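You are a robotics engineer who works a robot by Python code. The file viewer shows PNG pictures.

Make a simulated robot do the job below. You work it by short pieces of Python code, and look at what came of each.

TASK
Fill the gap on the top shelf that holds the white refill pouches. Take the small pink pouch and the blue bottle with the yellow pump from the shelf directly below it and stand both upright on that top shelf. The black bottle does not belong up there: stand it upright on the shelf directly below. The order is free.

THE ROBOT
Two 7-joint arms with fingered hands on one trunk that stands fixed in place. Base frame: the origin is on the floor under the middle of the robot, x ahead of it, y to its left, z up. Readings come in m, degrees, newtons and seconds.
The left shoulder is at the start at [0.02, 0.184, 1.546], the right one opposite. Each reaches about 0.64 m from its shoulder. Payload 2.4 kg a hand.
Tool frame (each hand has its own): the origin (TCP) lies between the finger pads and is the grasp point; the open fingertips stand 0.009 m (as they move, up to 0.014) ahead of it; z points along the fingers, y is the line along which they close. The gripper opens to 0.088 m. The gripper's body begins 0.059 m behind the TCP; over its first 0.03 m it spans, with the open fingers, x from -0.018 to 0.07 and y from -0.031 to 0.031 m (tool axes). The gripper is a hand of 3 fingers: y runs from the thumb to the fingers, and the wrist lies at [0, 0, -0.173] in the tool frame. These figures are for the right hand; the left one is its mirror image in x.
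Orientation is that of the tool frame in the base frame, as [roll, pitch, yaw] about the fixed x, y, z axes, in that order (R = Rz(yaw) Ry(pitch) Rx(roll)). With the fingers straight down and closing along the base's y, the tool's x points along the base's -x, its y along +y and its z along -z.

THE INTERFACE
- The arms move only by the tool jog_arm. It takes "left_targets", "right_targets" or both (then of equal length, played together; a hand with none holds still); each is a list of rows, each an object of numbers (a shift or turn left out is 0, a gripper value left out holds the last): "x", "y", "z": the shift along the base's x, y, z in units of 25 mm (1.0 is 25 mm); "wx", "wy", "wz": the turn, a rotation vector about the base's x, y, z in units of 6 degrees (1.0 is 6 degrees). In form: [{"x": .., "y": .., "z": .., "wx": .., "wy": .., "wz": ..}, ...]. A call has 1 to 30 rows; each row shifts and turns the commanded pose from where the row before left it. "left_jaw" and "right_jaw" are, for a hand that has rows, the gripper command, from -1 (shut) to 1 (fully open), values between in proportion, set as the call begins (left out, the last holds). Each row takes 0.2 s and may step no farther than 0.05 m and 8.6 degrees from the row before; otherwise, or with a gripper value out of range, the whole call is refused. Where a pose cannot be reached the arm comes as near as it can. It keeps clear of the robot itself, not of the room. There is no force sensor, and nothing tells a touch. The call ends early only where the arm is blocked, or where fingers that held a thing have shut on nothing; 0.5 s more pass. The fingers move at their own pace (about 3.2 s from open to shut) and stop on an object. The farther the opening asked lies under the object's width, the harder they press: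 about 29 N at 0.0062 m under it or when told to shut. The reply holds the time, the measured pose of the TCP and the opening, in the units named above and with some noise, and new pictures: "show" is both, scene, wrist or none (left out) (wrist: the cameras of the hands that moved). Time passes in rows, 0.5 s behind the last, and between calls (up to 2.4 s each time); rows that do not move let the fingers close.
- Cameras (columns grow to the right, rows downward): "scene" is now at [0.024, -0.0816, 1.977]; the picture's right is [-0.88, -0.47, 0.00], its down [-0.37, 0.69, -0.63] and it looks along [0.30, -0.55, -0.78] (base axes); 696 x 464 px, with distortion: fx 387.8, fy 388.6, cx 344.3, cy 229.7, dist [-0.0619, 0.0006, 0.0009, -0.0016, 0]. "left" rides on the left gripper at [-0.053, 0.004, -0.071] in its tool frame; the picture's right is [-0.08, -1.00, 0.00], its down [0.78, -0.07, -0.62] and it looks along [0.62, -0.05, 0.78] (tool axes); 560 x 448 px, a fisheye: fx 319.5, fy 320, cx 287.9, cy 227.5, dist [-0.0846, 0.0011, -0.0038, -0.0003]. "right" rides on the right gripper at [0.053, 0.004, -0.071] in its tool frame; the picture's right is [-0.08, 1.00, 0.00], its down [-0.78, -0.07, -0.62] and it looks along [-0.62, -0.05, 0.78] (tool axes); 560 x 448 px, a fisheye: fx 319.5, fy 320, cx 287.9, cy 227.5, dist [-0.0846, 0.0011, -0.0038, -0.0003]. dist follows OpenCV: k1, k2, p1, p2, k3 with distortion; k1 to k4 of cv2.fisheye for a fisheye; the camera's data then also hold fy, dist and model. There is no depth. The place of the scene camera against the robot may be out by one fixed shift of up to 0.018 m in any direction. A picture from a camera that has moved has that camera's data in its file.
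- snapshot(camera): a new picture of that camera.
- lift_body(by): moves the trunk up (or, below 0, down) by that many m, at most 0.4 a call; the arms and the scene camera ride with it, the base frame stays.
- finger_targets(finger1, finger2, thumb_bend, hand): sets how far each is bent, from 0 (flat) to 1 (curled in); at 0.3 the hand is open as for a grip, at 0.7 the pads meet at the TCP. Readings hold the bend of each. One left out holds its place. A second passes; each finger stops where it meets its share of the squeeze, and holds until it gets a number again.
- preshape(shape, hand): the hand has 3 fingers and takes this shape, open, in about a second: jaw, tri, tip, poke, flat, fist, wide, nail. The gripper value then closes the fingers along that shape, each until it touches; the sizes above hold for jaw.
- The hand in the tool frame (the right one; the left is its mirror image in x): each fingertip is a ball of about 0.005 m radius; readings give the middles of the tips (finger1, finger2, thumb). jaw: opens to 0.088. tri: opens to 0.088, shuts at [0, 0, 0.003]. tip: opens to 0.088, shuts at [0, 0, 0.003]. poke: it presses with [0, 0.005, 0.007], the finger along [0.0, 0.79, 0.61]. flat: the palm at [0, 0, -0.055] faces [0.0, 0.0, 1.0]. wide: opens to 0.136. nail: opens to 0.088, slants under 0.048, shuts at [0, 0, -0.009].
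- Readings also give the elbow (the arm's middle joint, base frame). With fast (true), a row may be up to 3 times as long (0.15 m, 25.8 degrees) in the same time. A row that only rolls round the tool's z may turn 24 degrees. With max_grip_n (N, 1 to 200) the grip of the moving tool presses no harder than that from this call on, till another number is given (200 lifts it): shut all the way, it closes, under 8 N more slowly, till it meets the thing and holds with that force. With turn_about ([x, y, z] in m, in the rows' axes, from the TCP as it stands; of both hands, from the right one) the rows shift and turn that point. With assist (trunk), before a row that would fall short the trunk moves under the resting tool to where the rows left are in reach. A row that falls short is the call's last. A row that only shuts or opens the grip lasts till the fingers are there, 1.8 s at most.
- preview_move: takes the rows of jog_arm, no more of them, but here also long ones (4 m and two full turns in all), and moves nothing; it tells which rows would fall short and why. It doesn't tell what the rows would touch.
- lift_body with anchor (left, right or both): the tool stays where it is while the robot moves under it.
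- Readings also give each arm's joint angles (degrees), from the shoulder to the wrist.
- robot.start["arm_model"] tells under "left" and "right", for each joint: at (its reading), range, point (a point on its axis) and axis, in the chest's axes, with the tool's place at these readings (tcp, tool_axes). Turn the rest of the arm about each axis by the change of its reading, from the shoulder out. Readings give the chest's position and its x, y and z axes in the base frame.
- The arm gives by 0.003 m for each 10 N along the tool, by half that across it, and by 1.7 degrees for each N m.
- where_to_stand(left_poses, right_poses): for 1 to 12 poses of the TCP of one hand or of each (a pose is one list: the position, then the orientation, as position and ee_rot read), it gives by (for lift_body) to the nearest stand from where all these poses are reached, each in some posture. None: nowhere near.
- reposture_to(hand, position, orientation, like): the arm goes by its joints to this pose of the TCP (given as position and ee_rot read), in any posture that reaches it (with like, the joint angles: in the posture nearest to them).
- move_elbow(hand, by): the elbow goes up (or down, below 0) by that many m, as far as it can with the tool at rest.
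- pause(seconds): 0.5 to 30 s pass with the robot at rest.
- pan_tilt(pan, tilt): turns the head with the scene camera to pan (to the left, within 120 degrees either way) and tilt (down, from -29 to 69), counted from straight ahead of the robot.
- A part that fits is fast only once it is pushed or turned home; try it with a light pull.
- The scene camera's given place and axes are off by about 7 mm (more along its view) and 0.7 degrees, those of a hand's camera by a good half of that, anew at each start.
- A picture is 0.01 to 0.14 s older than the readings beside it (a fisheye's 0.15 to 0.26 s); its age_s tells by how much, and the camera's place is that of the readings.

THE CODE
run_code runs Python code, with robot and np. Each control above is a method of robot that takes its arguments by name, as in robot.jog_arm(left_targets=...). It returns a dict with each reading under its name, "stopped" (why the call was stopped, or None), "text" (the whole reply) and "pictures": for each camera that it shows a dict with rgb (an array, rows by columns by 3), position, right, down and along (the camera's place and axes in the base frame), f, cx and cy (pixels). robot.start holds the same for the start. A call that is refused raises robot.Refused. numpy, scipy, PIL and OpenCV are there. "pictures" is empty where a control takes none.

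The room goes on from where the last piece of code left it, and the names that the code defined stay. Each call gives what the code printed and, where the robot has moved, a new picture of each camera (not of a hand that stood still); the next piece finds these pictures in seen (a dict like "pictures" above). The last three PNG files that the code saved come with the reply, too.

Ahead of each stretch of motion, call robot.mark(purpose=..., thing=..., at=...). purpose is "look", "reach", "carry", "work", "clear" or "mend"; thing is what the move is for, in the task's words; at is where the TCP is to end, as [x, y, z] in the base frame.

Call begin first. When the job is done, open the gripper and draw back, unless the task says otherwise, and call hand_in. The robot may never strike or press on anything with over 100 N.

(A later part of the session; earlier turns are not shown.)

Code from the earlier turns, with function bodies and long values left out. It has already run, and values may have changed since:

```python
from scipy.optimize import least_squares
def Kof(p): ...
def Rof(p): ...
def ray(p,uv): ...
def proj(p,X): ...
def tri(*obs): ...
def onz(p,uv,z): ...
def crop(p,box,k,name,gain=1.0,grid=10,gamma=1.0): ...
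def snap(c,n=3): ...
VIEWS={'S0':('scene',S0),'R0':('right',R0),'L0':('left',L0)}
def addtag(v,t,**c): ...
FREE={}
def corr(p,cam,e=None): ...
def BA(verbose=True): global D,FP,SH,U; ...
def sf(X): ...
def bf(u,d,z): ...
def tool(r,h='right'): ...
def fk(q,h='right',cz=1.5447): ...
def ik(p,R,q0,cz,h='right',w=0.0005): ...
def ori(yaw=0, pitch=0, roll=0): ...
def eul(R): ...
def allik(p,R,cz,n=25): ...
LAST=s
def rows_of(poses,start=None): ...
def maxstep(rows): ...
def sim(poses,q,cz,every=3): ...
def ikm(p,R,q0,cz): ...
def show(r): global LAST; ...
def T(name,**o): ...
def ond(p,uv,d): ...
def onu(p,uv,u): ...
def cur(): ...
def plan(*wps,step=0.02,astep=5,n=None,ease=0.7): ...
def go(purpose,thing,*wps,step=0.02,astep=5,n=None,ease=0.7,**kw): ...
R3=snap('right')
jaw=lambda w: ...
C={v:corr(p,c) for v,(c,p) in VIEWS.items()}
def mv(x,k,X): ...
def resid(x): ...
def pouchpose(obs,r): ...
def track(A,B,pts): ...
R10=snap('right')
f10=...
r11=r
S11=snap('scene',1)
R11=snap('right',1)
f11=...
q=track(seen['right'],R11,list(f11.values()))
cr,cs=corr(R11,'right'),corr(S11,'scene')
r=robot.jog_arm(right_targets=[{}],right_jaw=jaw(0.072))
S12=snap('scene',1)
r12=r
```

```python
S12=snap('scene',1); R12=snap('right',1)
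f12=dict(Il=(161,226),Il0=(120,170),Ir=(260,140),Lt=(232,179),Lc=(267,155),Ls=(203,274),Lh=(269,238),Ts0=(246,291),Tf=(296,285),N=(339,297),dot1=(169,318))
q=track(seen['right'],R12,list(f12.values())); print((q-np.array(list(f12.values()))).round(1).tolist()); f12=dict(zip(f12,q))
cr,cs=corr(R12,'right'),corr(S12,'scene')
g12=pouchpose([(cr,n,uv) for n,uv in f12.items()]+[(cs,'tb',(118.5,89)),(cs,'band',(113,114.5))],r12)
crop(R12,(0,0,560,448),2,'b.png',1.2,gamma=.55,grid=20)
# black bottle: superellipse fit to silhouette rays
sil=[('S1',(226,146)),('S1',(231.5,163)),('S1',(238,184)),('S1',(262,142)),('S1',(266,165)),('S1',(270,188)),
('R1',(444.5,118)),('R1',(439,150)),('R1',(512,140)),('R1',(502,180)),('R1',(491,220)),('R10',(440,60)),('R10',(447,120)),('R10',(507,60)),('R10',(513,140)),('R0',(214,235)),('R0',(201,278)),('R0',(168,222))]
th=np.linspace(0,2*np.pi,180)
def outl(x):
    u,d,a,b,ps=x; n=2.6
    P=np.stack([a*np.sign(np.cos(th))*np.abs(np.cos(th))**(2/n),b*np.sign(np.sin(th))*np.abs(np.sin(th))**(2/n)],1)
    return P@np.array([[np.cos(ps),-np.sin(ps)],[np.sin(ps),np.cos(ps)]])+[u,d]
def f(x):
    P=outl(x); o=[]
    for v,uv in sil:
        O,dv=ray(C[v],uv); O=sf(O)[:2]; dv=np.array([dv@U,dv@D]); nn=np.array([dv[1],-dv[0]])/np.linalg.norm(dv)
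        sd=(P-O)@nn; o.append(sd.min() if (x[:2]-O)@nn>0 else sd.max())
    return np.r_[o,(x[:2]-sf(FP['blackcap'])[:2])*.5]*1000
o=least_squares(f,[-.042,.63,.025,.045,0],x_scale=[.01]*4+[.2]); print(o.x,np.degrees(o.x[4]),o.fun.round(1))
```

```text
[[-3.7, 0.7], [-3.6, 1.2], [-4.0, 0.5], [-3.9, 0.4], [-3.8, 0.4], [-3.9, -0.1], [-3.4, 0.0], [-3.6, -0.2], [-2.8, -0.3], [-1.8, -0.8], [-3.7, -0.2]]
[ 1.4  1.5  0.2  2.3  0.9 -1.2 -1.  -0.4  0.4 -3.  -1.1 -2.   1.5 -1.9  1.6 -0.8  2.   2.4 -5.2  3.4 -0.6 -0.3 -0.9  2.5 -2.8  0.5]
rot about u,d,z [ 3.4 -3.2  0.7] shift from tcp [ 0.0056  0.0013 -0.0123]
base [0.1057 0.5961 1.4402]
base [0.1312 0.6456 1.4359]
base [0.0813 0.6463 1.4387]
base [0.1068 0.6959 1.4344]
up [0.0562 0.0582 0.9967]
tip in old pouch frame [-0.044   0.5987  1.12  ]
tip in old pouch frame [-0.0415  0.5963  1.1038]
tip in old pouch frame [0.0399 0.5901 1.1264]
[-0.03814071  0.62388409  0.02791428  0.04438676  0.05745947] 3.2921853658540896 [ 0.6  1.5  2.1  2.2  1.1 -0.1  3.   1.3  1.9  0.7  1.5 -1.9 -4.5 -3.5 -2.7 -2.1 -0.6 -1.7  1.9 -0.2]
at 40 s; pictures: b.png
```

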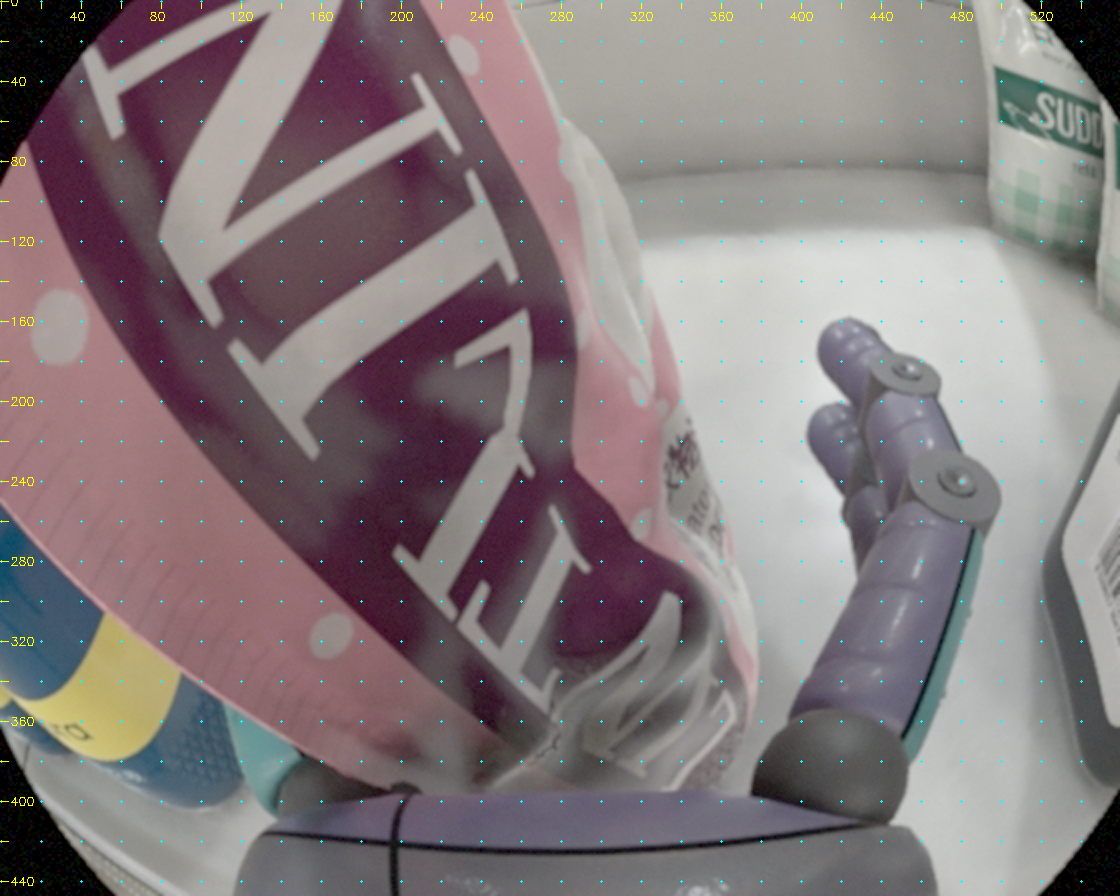

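```python
r=robot.jog_arm(right_targets=[{}],right_jaw=1); show(r)
S13=snap('scene',2); R13=snap('right',1)
q=track(R12,R13,list(f12.values())); print((q-np.array(list(f12.values()))).round(1).tolist())
crop(S13,(100,40,240,240),6,'a.png',1.1,gamma=.7)
```

```text
t 41.3 stopped None | tcp [0.1101 0.6432 1.5465] yaw 5.3 pitch 5.2 roll 7.1 | w 0.0877 [0.29, 0.29, 0.23] | q [123.0, 38.8, 36.0, 78.6, 26.7, 61.0, 30.1] el [-0.0885  0.3651  1.6358] chest 1.545
[[9.199999809265137, -1.0], [9.5, -1.899999976158142], [9.699999809265137, -0.6000000238418579], [9.5, -0.699999988079071], [8.899999618530273, -0.4000000059604645], [8.800000190734863, 0.4000000059604645], [7.0, -0.0], [7.5, 0.30000001192092896], [5.400000095367432, 0.20000000298023224], [3.799999952316284, 0.8999999761581421], [8.699999809265137, 0.8999999761581421]]
at 41 s; pictures: scene, right, a.png
```

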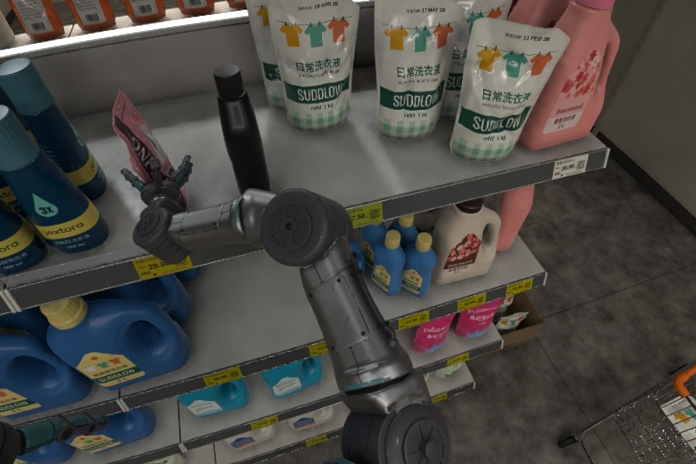

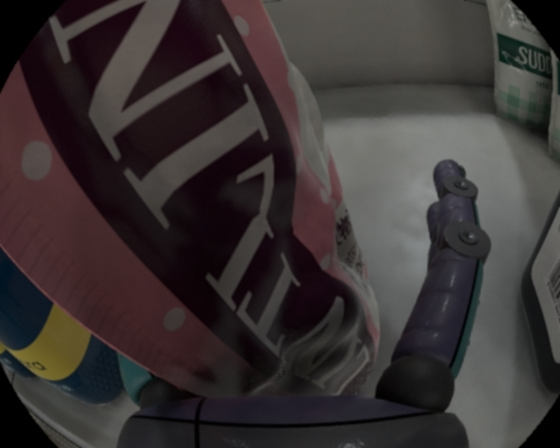

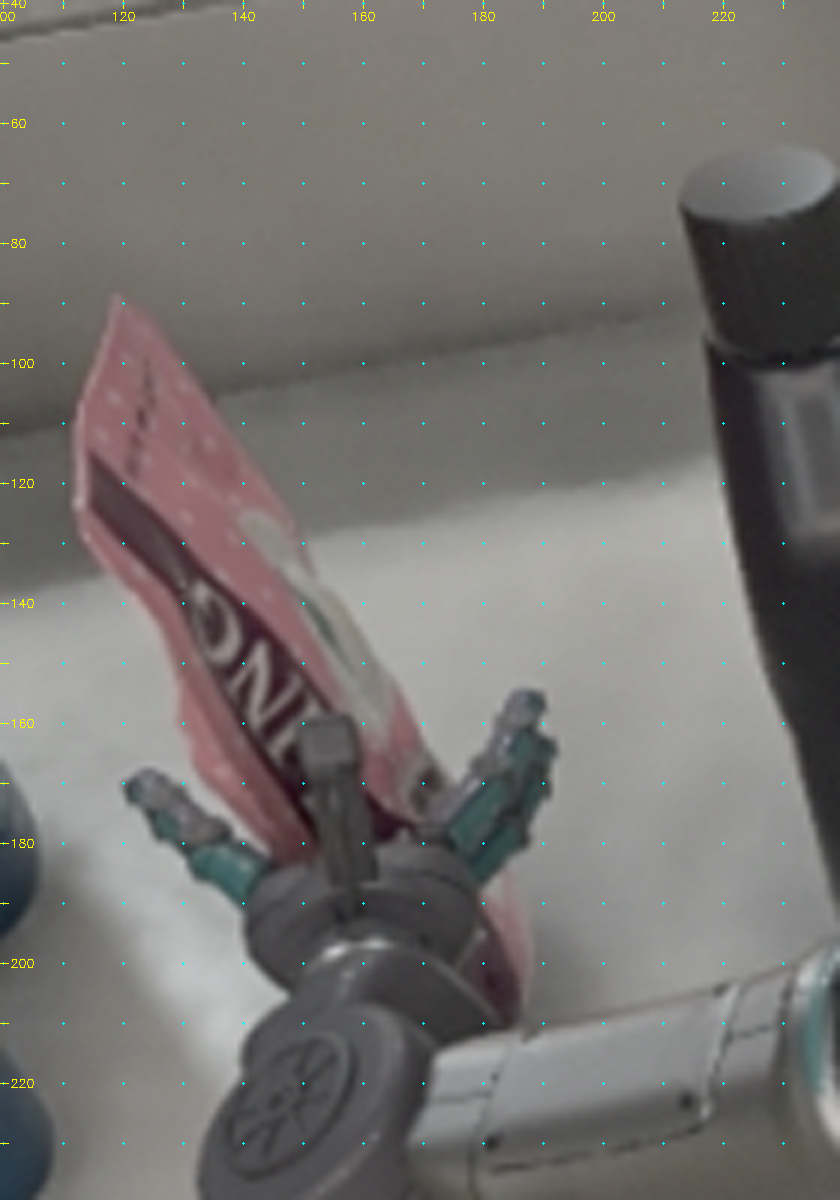

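```python
print('shoulder',ond(C['R1'],(495,104),0.583),ond(C['S1'],(238,130),0.583))
poses=plan((0.108,0.568,1.555,3,3,4),(0.07,0.54,1.565,3,1,1),(-0.01,0.535,1.578,3),(-0.043,0.55,1.58,3),step=0.022)
rows=rows_of(poses); print(robot.preview_move(right_targets=rows)['text'],len(rows))
r=go('reach','black bottle',(0.108,0.568,1.555,3,3,4),(0.07,0.54,1.565,3,1,1),(-0.01,0.535,1.578,3),(-0.043,0.55,1.58,3),step=0.02)
S14=snap('scene',2); R14=snap('right',2); r14=r
crop(R14,(160,0,440,400),3,'b.png',1.1,gamma=.55,grid=20)
```

```text
shoulder [-0.0374  0.583   1.6245] [-0.0364  0.583   1.63  ]
every row is in reach
right fingertips at the last pose, as now bent (base frame): [[0.328, -0.462, 1.588], [0.327, -0.461, 1.572], [0.395, -0.386, 1.58]] 12
t 44.6 stopped None | tcp [-0.0431  0.5515  1.5803] yaw 2.4 pitch -0.2 roll -0.1 | w 0.0877 [0.29, 0.29, 0.22] | q [166.6, 90.2, 22.6, 129.1, 6.5, 82.2, -7.4] el [-0.2672  0.3351  1.5482] chest 1.5454
at 45 s; pictures: scene, right, b.png
```

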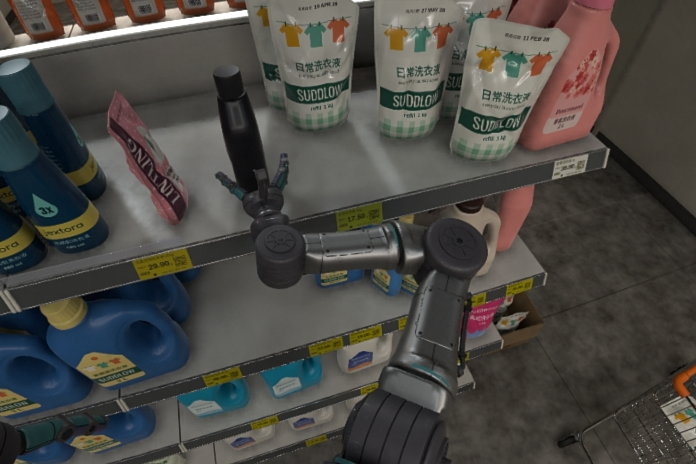

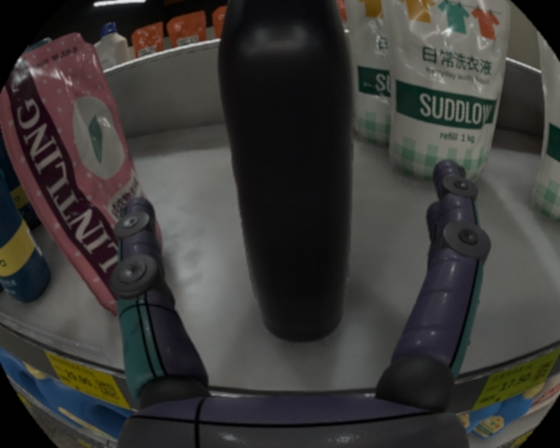

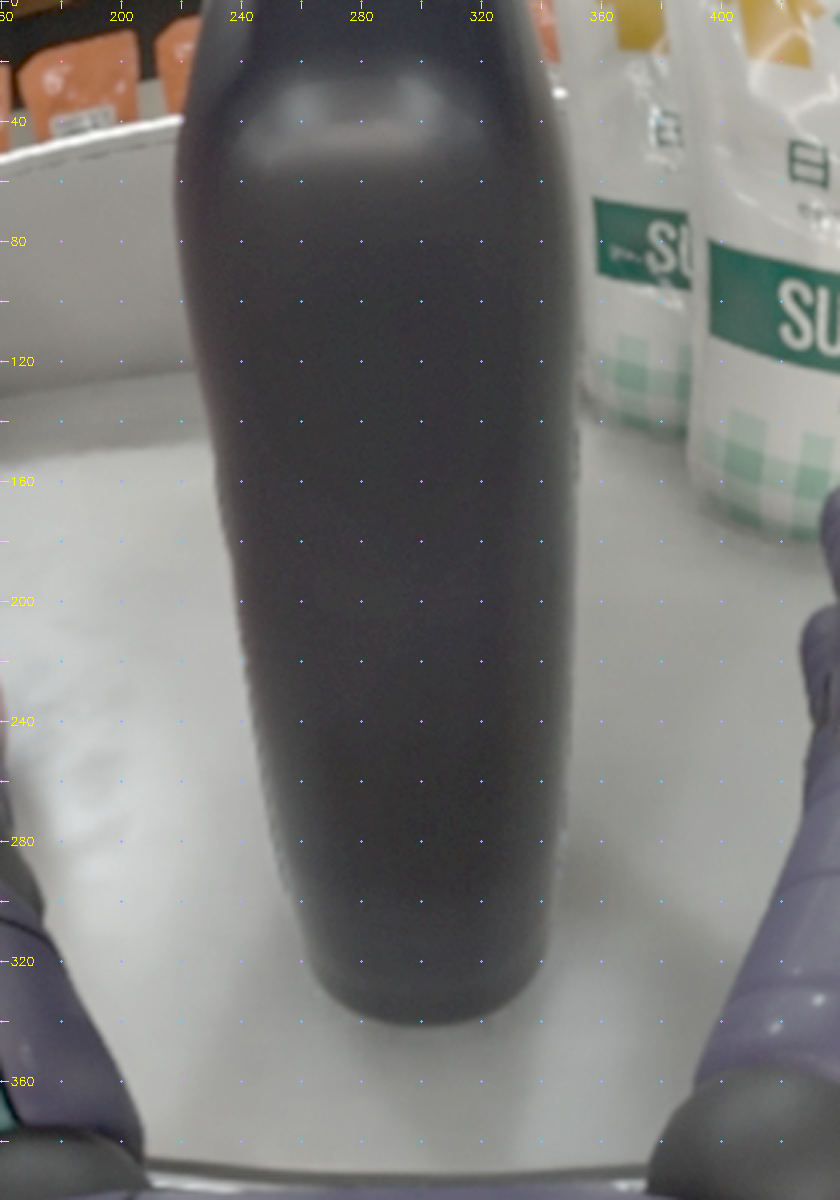

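```python
for k,(c,p) in dict(R14=('right',R14),S14=('scene',S14)).items(): VIEWS[k]=(c,p); C[k]=corr(p,c)
for a_,b_ in [((219,80),(352,80)),((232,160),(353,160)),((244,240),(350,240)),((257,300),(345,300))]:
    A,B=ond(C['R14'],a_,0.615),ond(C['R14'],b_,0.615); print('mid',((A+B)/2).round(4),'w',(A-B)[0].round(4))
T('foot',R14=(301,341),R10=(489,206.5)); print(sf(onz(C['R14'],(301,341),1.443)))
ub=float(((ond(C['R14'],(232,160),0.625)+ond(C['R14'],(353,160),0.625))/2)[0]); print(ub)
assert abs(ub+0.04)<0.006
r=go('reach','black bottle',(ub,0.627,1.58,2),step=0.016)
r=robot.jog_arm(right_targets=[{}],right_jaw=jaw(0.035),max_grip_n=25); show(r); print(r['right_fingertips'])
```

```text
mid [-0.041   0.615   1.6052] w 0.0591
mid [-0.0413  0.615   1.564 ] w 0.0594
mid [-0.0404  0.615   1.5126] w 0.0615
mid [-0.0402  0.615   1.4572] w 0.0618
foot [-0.0384  0.5922  1.4435] [0.0029, 0.0029]
[-0.0402  0.59    1.443 ]
-0.040600000000000004
t 46.1 stopped None | tcp [-0.0412  0.6275  1.5785] yaw 2.5 pitch -0.2 roll -0.1 | w 0.0877 [0.29, 0.29, 0.22] | q [147.4, 78.4, 32.8, 106.3, 7.6, 65.2, 3.4] el [-0.2443  0.3441  1.5876] chest 1.5454
t 47.8 stopped None | tcp [-0.041   0.6274  1.5785] yaw 2.5 pitch -0.1 roll -0.0 | w 0.0477 [0.5, 0.5, 0.47] | q [147.4, 78.3, 32.8, 106.4, 7.7, 65.3, 3.4] el [-0.2443  0.3441  1.5876] chest 1.5454
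[[0.0084, 0.0285, 0.0025], [-0.0079, 0.0274, 0.0033], [-0.0006, -0.0328, 0.0032]]
at 48 s; pictures: scene, right
```

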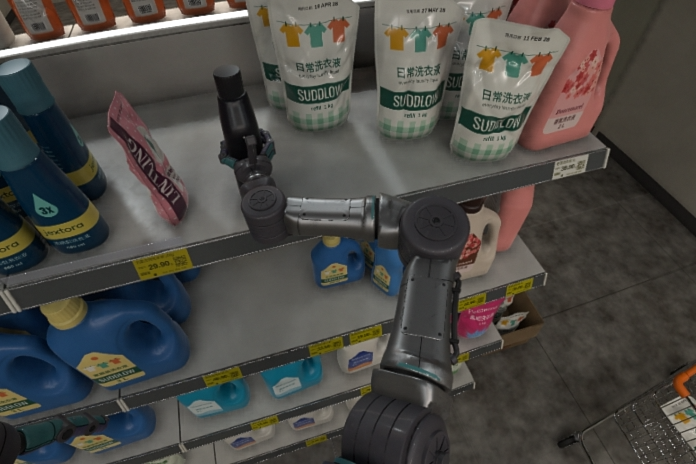

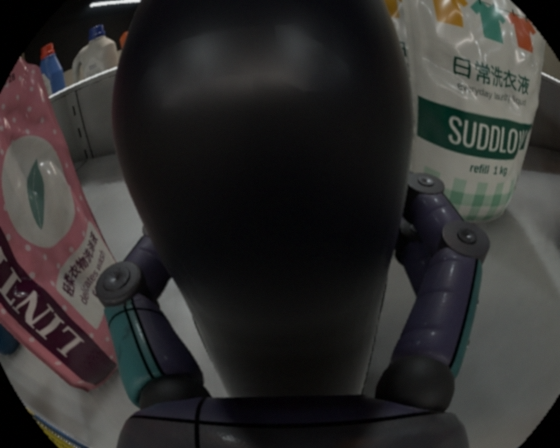

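```python
R15=snap('right',2); S15=snap('scene',2); r15=r
r=go('carry','black bottle',(-0.041,0.622,1.603,2.5),(-0.025,0.54,1.61,4),(0.025,0.48,1.61,8),(0.085,0.443,1.61,12),step=0.017,astep=3)
```

```text
t 51.6 stopped None | tcp [0.0863 0.4435 1.6101] yaw 11.9 pitch 0.2 roll -0.1 | w 0.0467 [0.5, 0.5, 0.49] | q [142.4, 49.5, 50.7, 136.6, 30.6, 103.7, 19.2] el [-0.1513  0.3504  1.6715] chest 1.5446
at 52 s; pictures: scene, right
```

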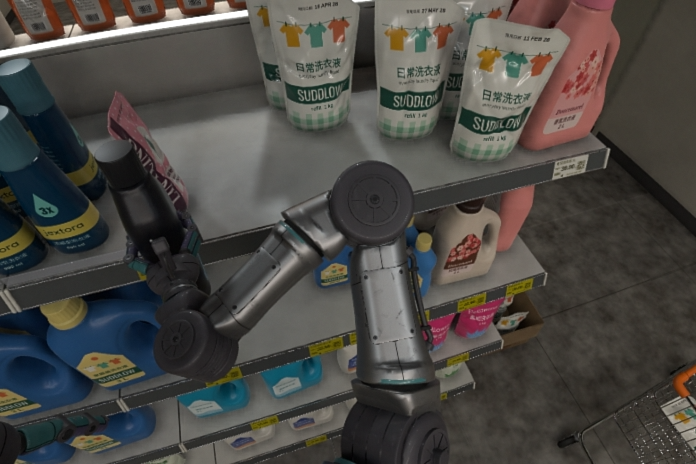

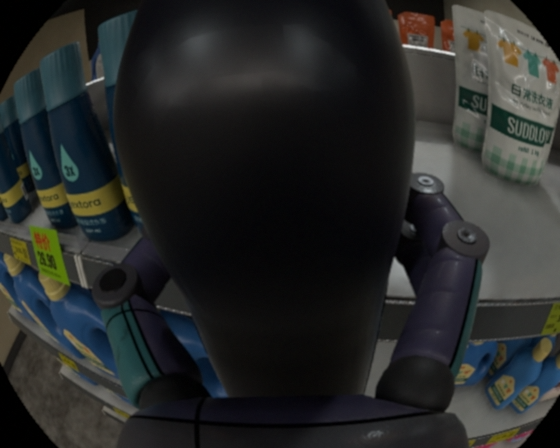

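```python
S16=snap('scene',2); R16=snap('right',2)
robot.mark(purpose='carry',thing='black bottle',at=[float(v) for v in tool(LAST)[0]-[0,0,0.4]])
r=robot.lift_body(by=-0.4); show(r)
assert r['stopped'] is None and r['right_width']>0.044
r=go('carry','black bottle',(0.065,0.55,1.19,6),(0.06,0.60,1.158,4),step=0.017,astep=3)
S17=snap('scene',2); R17=snap('right',2); r17=r
p15,R15_=tool(r15); p,R=tool(r17)
cap=p+R@R15_.T@(FP['blackcap']-p15); print('cap expected',proj(corr(S17,'scene'),cap),'check',proj(corr(S15,'scene'),FP['blackcap']))
crop(S17,(120,80,280,280),6,'a.png',1.1,gamma=.6)
```

```text
t 56.9 stopped None | tcp [0.0853 0.4443 1.2121] yaw 11.8 pitch 0.2 roll -0.1 | w 0.0467 [0.5, 0.5, 0.49] | q [142.5, 49.6, 50.7, 136.6, 30.6, 103.6, 18.9] el [-0.1489  0.3465  1.2699] chest 1.146
t 59.5 stopped None | tcp [0.059  0.6006 1.1575] yaw 3.8 pitch -0.1 roll -0.0 | w 0.0467 [0.5, 0.5, 0.49] | q [129.4, 55.1, 39.2, 104.0, 13.1, 77.9, 21.0] el [-0.1538  0.366   1.2265] chest 1.1463
cap expected [[160.09562116 107.68087249]] check [[228.02341139  70.83190248]]
at 59 s; pictures: scene, right, left, a.png
```

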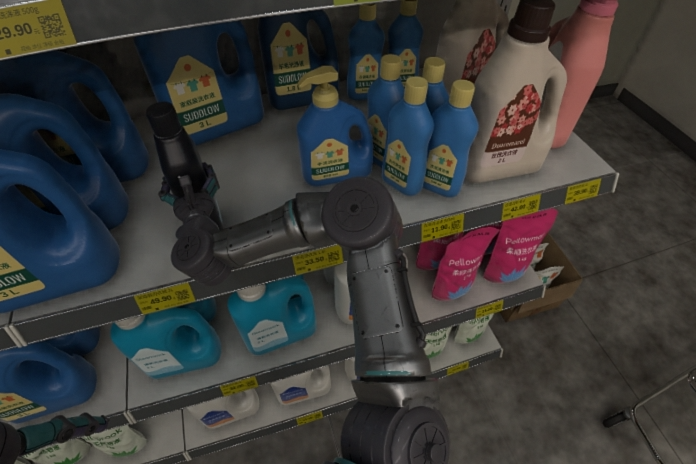

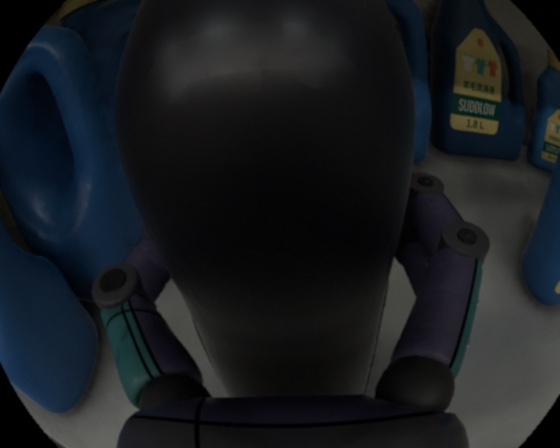

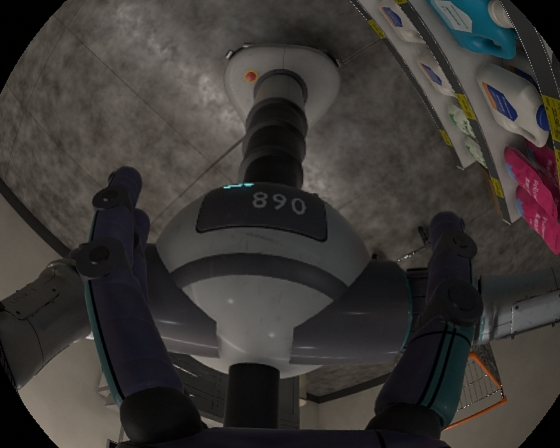

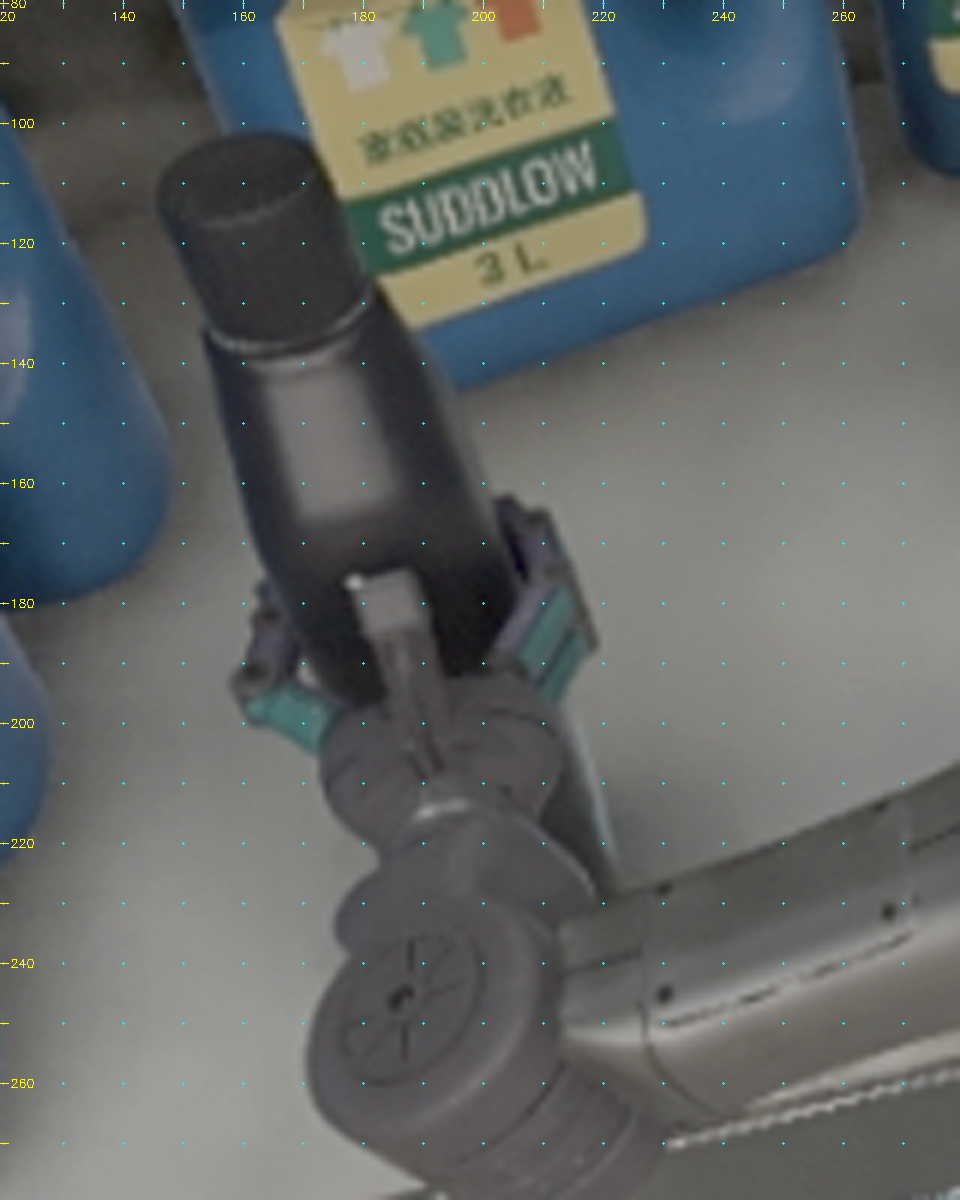

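```python
c=cur(); r=go('carry','black bottle',(c[0],c[1],1.144,c[3],c[4],c[5]),n=4)
robot.mark(purpose='clear',thing='black bottle',at=[float(v) for v in tool(LAST)[0]])
r=robot.jog_arm(right_targets=[{}],right_jaw=1); show(r)
S18=snap('scene',2); R18=snap('right',2)
crop(S18,(285,45,445,205),7,'a.png',1.1,gamma=.7)
crop(R3,(440,0,560,220),5,'b.png',1.1,gamma=.7)
crop(R10,(480,270,560,360),9,'c.png',1.1,gamma=.7)
```

```text
t 60.6 stopped None | tcp [0.0602 0.5975 1.1487] yaw 4.0 pitch -0.8 roll 0.3 | w 0.0466 [0.5, 0.5, 0.48] | q [127.8, 54.7, 38.9, 103.9, 11.7, 78.6, 22.9] el [-0.1523  0.369   1.2234] chest 1.1455
t 62.2 stopped None | tcp [0.0591 0.5979 1.1431] yaw 4.1 pitch -0.1 roll 0.0 | w 0.0876 [0.3, 0.3, 0.3] | q [127.2, 54.7, 38.7, 103.9, 11.6, 78.6, 23.4] el [-0.1517  0.3721  1.2207] chest 1.1466
at 62 s; pictures: scene, right, a.png, b.png, c.png
```

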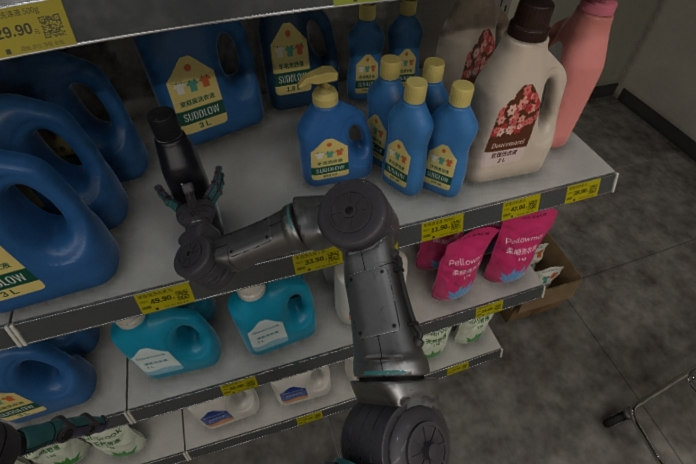

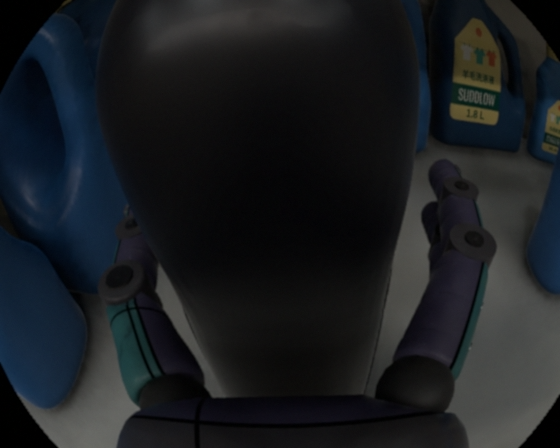

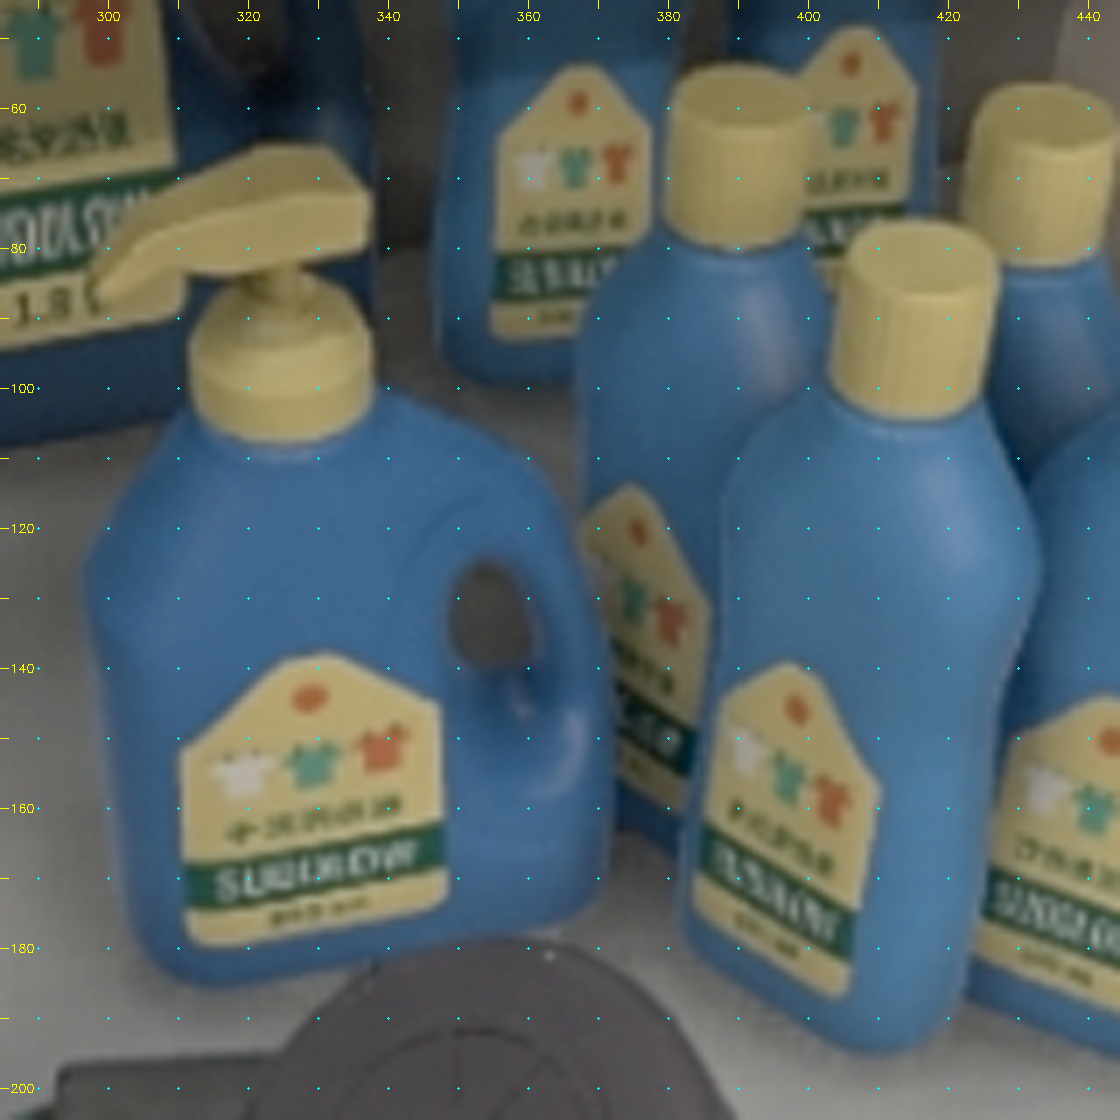

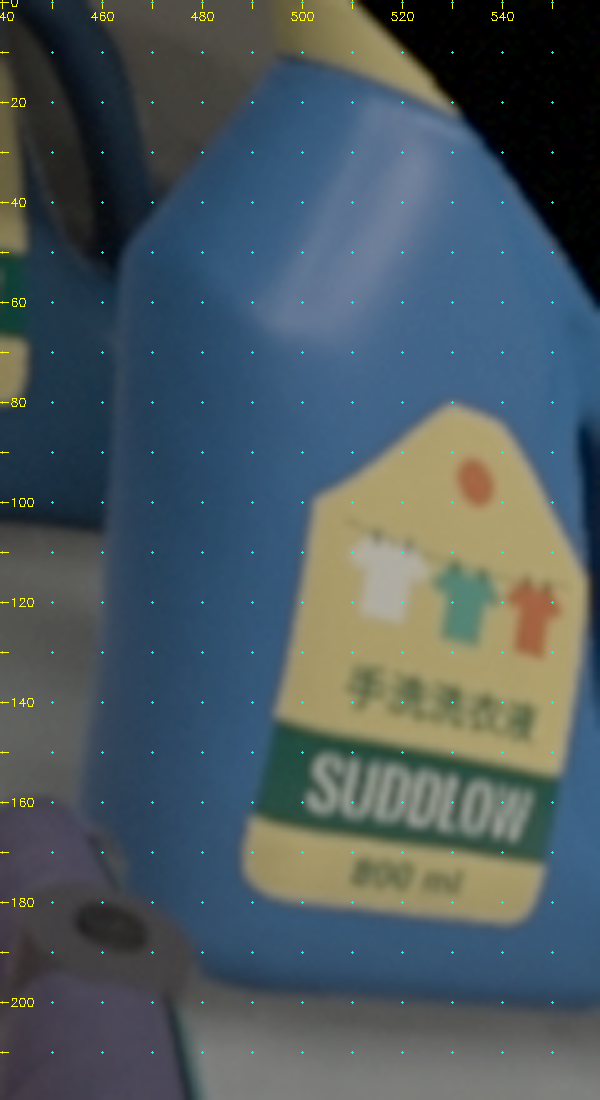

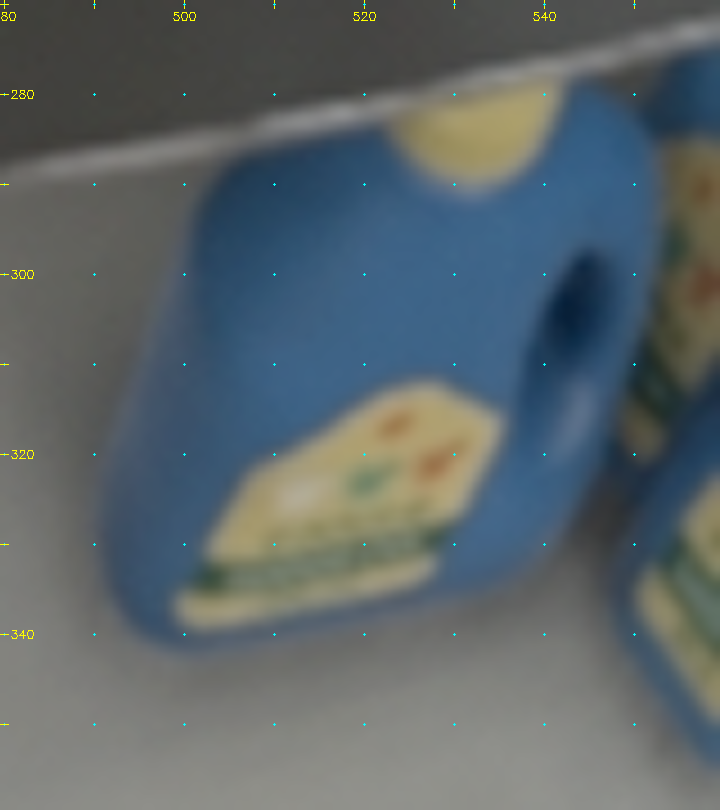

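```python
for k,(c,p) in dict(R18=('right',R18),S18=('scene',S18)).items(): VIEWS[k]=(c,p); C[k]=corr(p,c)
T('dot',S18=(328.8,144.2),R3=(534.5,96),R10=(523.5,316.7),S1=(333.3,266.2))
T('band L',S18=(310.5,168),R3=(494.5,143.5)); T('band R',S18=(348,161.5),R3=(551.5,155))
T('collar',S18=(324.7,99),R10=(532.5,281.5),L0=(551,81))
print('base',[sf(onz(C['S18'],uv,1.013)) for uv in [(315,185.5),(362,177),(381.5,178),(410,195),(372,163)]])
T('small cap',S18=(416,81),S11=(393,234))
wps=[(0.052,0.53,1.158,4),(0.0,0.52,1.18,3),(-0.10,0.55,1.203,1),(-0.18,0.575,1.208,0),(-0.192,0.605,1.208,0)]
poses=plan(*wps,step=0.022); rows=rows_of(poses+[(bf(-0.192,0.64,1.208),ori()),(bf(-0.192,0.675,1.208),ori())]); print(len(rows),robot.preview_move(right_targets=rows)['text'])
```

```text
dot [-0.1872  0.6391  1.1222] [0.0017, 0.0017, 0.0018, 0.0003]
band L [-0.1509  0.6416  1.0729] [0.0009, 0.0009]
band R [-0.2255  0.6382  1.0721] [0.0011, 0.0011]
collar [-0.1896  0.6666  1.202 ] [0.0014, 0.0038, 0.0044]
base [array([-0.1588,  0.654 ,  1.013 ]), array([-0.2596,  0.6487,  1.013 ]), array([-0.2977,  0.6336,  1.013 ]), array([-0.3351,  0.57  ,  1.013 ]), array([-0.295 ,  0.6838,  1.013 ])]
small cap [-0.3291  0.6049  1.2457] [0.0, 0.0]
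19 every row is in reach
right fingertips at the last pose, as now bent (base frame): [[0.309, -0.652, 1.216], [0.308, -0.652, 1.2], [0.378, -0.582, 1.208]]
at 62 s; pictures: scene
```

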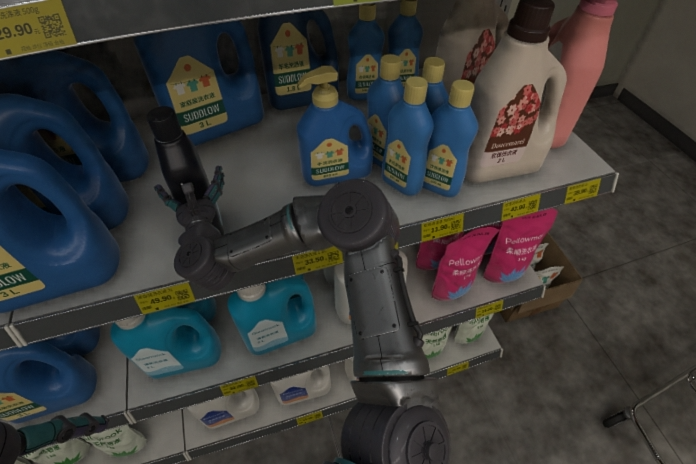

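```python
r=go('reach','blue bottle with the yellow pump',(0.052,0.525,1.158,4),(0.0,0.515,1.18,3),(-0.10,0.548,1.203,1),(-0.18,0.575,1.208,0),(-0.191,0.605,1.208,0),step=0.022)
S19=snap('scene',2); R19=snap('right',3); r19=r
crop(R19,(180,20,460,260),4,'b.png',1.1,gamma=.65)
```

```text
t 66.2 stopped None | tcp [-0.191   0.6063  1.2085] yaw 0.2 pitch -0.0 roll -0.0 | w 0.0868 [0.3, 0.3, 0.31] | q [151.2, 113.7, 65.4, 111.2, 22.4, 55.9, -48.7] el [-0.2989  0.2892  1.0788] chest 1.1465
at 66 s; pictures: scene, right, b.png
```

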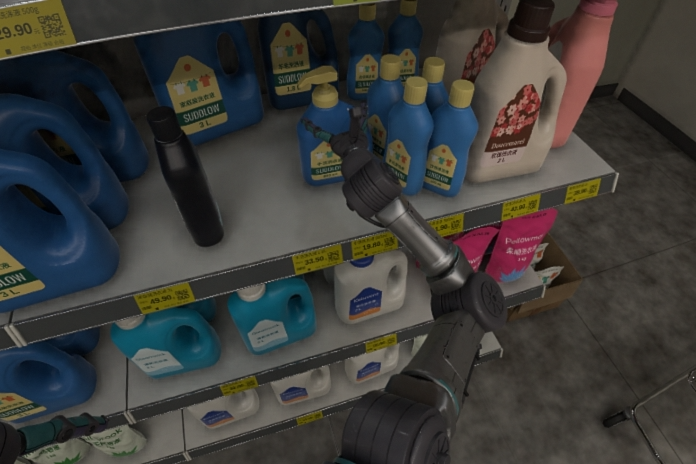

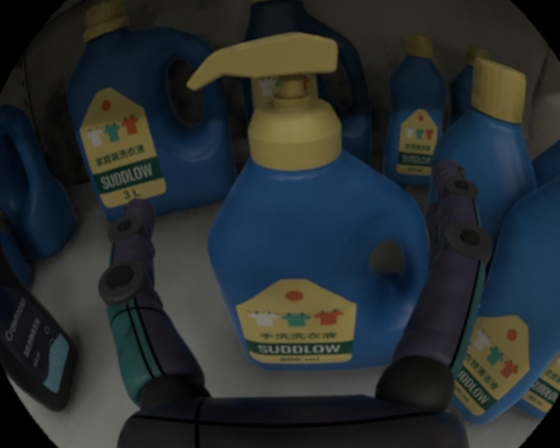

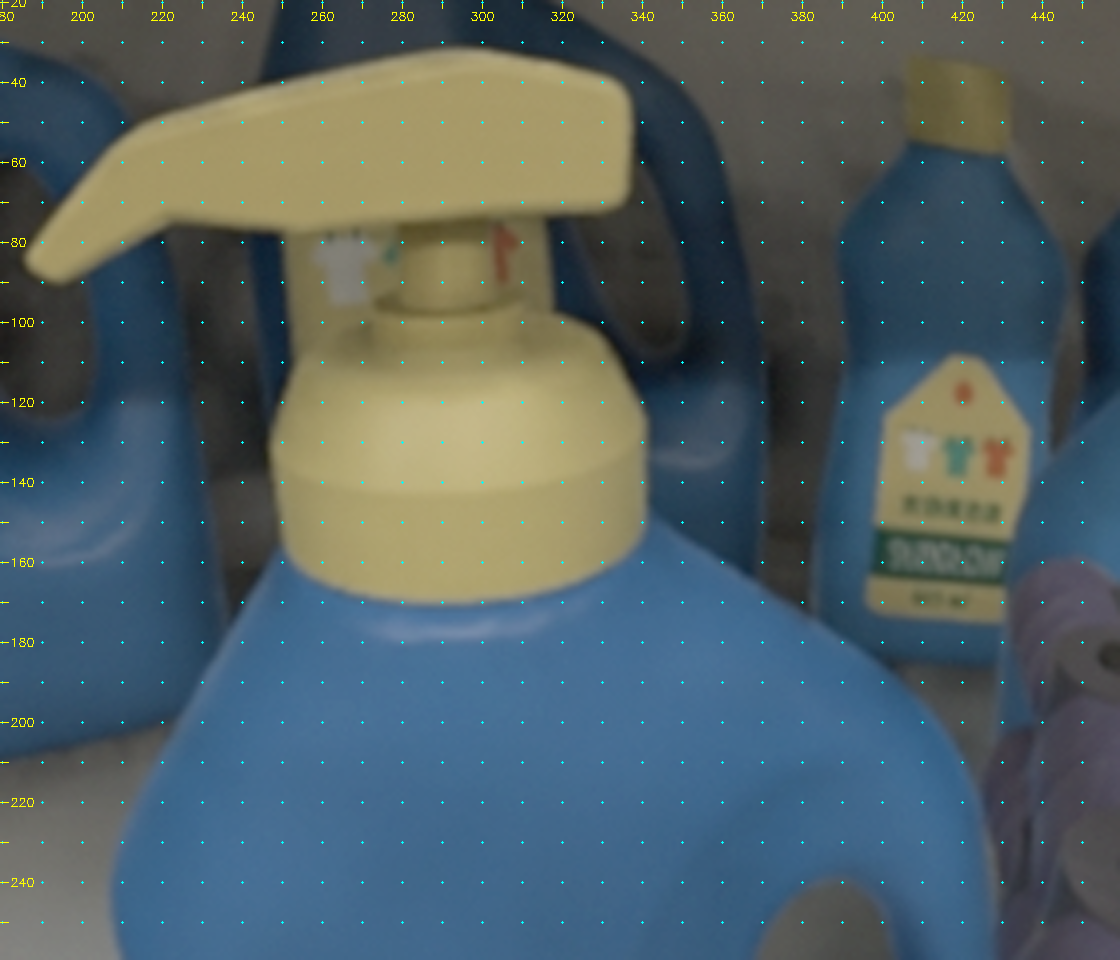

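```python
for k,(c,p) in dict(R19=('right',R19),S19=('scene',S19)).items(): VIEWS[k]=(c,p)
FREE['pumpdot']+=[('R3',(534.5,96)),('R19',(294,296)),('R10',(523.5,316.7))]
FREE['3Ldot']+=[('R19',(106,106))]
FREE['smalldot']=[('R19',(420.3,117.7)),('S18',(367.2,59.3))]
FREE['nozzle']=[('R19',(189,87)),('S18',(298.5,86)),('R2',(540,94.5))]
BA(); C={v:corr(p,c) for v,(c,p) in VIEWS.items()}
T('front bottom',R19=(295,170),S18=(325,107.5)); T('front band top',R19=(294,142.5),S18=(325,101.2)); T('left',R19=(247,131),S18=(311.5,94.5)); T('right',R19=(341.5,126),S18=(338,92.5))
for dc in (0.669,0.675):
    print(dc)
    for n,uv in dict(Lbot=(250,155),Rbot=(341.5,148),Ltop=(247,131),Rtop=(341.5,126),Lcone=(256,107),Rcone=(328,103),headbot=(310,74),sh1=(360,161),sh2=(400,185),shL=(230,192),noz=(194,90)).items(): print('  ',n,ond(C['R19'],uv,dc))
    print('   front',ond(C['R19'],(295,170),dc-.0225),ond(C['R19'],(294,142.5),dc-.0225))
print(proj(C['R19'],tool(r19)[0]+np.array([[0.008,0.049,0.003],[-0.008,0.049,0.003],[0,-.05,.003]])@tool(r19)[1].T))
```

```text
rms 0.998122088536981 max 6.945655269253166 44
scene [  0.4 -12.    9.3] [0.11 0.44 0.5 ]
right [-0.4  4.4 -0.1] [ 0.09  0.01 -0.8 ]
left [-1.4  1.4  1.3] [-0.28 -0.33 -0.13]
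{'psi': 0.7868, 'd1': 0.5423, 'z1': 1.4481, 'd2': 0.4929, 'z2': 1.0157, 'dd': 0.0145, 'dz': 0.0372, 'w': 0.0904, 'u': {'A': 0.14, 'B': -0.215, 'C': -0.699, 'a': 0.149, 'b': -0.121, 'c': -0.23, 'd': -0.371, 'e': -0.552, 'f': -0.712}} psi deg 45.07909766883616
sd [0.002  0.0018 0.0023 0.0016 0.002  0.0004 0.0006 0.0004]
guard [0.0973 0.5583 1.4646]
blackcap [-0.044   0.6246  1.7009]
pumpdot [-0.1903  0.6398  1.1228]
pumpshirt [-0.1901  0.6382  1.1006]
3Ldot [0.0321 0.8601 1.2016]
smalldot [-0.358   0.9007  1.1349]
nozzle [-0.1481  0.6708  1.2335]
front bottom [-0.194   0.6702  1.1832] [0.0009, 0.0009]
front band top [-0.1938  0.665   1.1999] [0.0017, 0.0017]
left [-0.1723  0.6794  1.2051] [0.0015, 0.0015]
right [-0.2183  0.6716  1.2065] [0.0003, 0.0003]
0.669
   Lbot [-0.173   0.669   1.1948]
   Rbot [-0.2177  0.669   1.1957]
   Ltop [-0.1732  0.669   1.2076]
   Rtop [-0.2177  0.669   1.2073]
   Lcone [-0.1788  0.669   1.2193]
   Rcone [-0.2116  0.669   1.2191]
   headbot [-0.2041  0.669   1.2336]
   sh1 [-0.2271  0.669   1.1883]
   sh2 [-0.2503  0.669   1.1735]
   shL [-0.1596  0.669   1.1744]
   noz [-0.1509  0.669   1.2319]
   front [-0.1948  0.6465  1.1966] [-0.1952  0.6465  1.2093]
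0.675
   Lbot [-0.172  0.675  1.192]
   Rbot [-0.2185  0.675   1.193 ]
   Ltop [-0.1722  0.675   1.2054]
   Rtop [-0.2186  0.675   1.2051]
   Lcone [-0.178   0.675   1.2176]
   Rcone [-0.2122  0.675   1.2174]
   headbot [-0.2044  0.675   1.2324]
   sh1 [-0.2284  0.675   1.1852]
   sh2 [-0.2525  0.675   1.1698]
   shL [-0.158   0.675   1.1707]
   noz [-0.149   0.675   1.2307]
   front [-0.1947  0.6525  1.1935] [-0.1951  0.6525  1.2067]
[[445.28703695 167.92748521]
 [436.85533509 209.77266098]
 [140.91883452 206.46122849]]
at 66 s; pictures: none, as the robot has not moved
```

```python
print(cur())
r=go('reach','blue bottle with the yellow pump',(-0.1955,0.673,1.2068,0),step=0.014)
assert abs(cur()[2]-1.2062)<0.002
r=robot.jog_arm(right_targets=[{}],right_jaw=jaw(0.03),max_grip_n=30); show(r); print(r['right_fingertips'])
S20=snap('scene',2); R20=snap('right',2); r20=r
crop(R20,(0,0,560,448),2,'b.png',1.2,gamma=.6,grid=20)
crop(S20,(285,55,395,195),8,'a.png',1.1,gamma=.7)
```

```text
[-0.1935      0.6055      1.2085     -0.08021404 -0.         -0.        ]
t 67.9 stopped None | tcp [-0.1949  0.6716  1.2062] yaw -0.2 pitch 0.0 roll -0.2 | w 0.0868 [0.3, 0.3, 0.31] | q [151.7, 100.6, 54.4, 87.9, 21.4, 40.7, -40.4] el [-0.2848  0.3157  1.1153] chest 1.1465
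t 69.7 stopped None | tcp [-0.1947  0.6724  1.2075] yaw -0.1 pitch -0.0 roll -0.3 | w 0.0365 [0.56, 0.53, 0.52] | q [151.6, 100.4, 54.4, 87.8, 21.4, 40.6, -40.4] el [-0.2842  0.3121  1.12  ] chest 1.1465
[[0.0079, 0.0204, 0.003], [-0.0081, 0.0245, 0.0025], [0.0003, -0.025, 0.0019]]
at 70 s; pictures: scene, right, b.png, a.png
```

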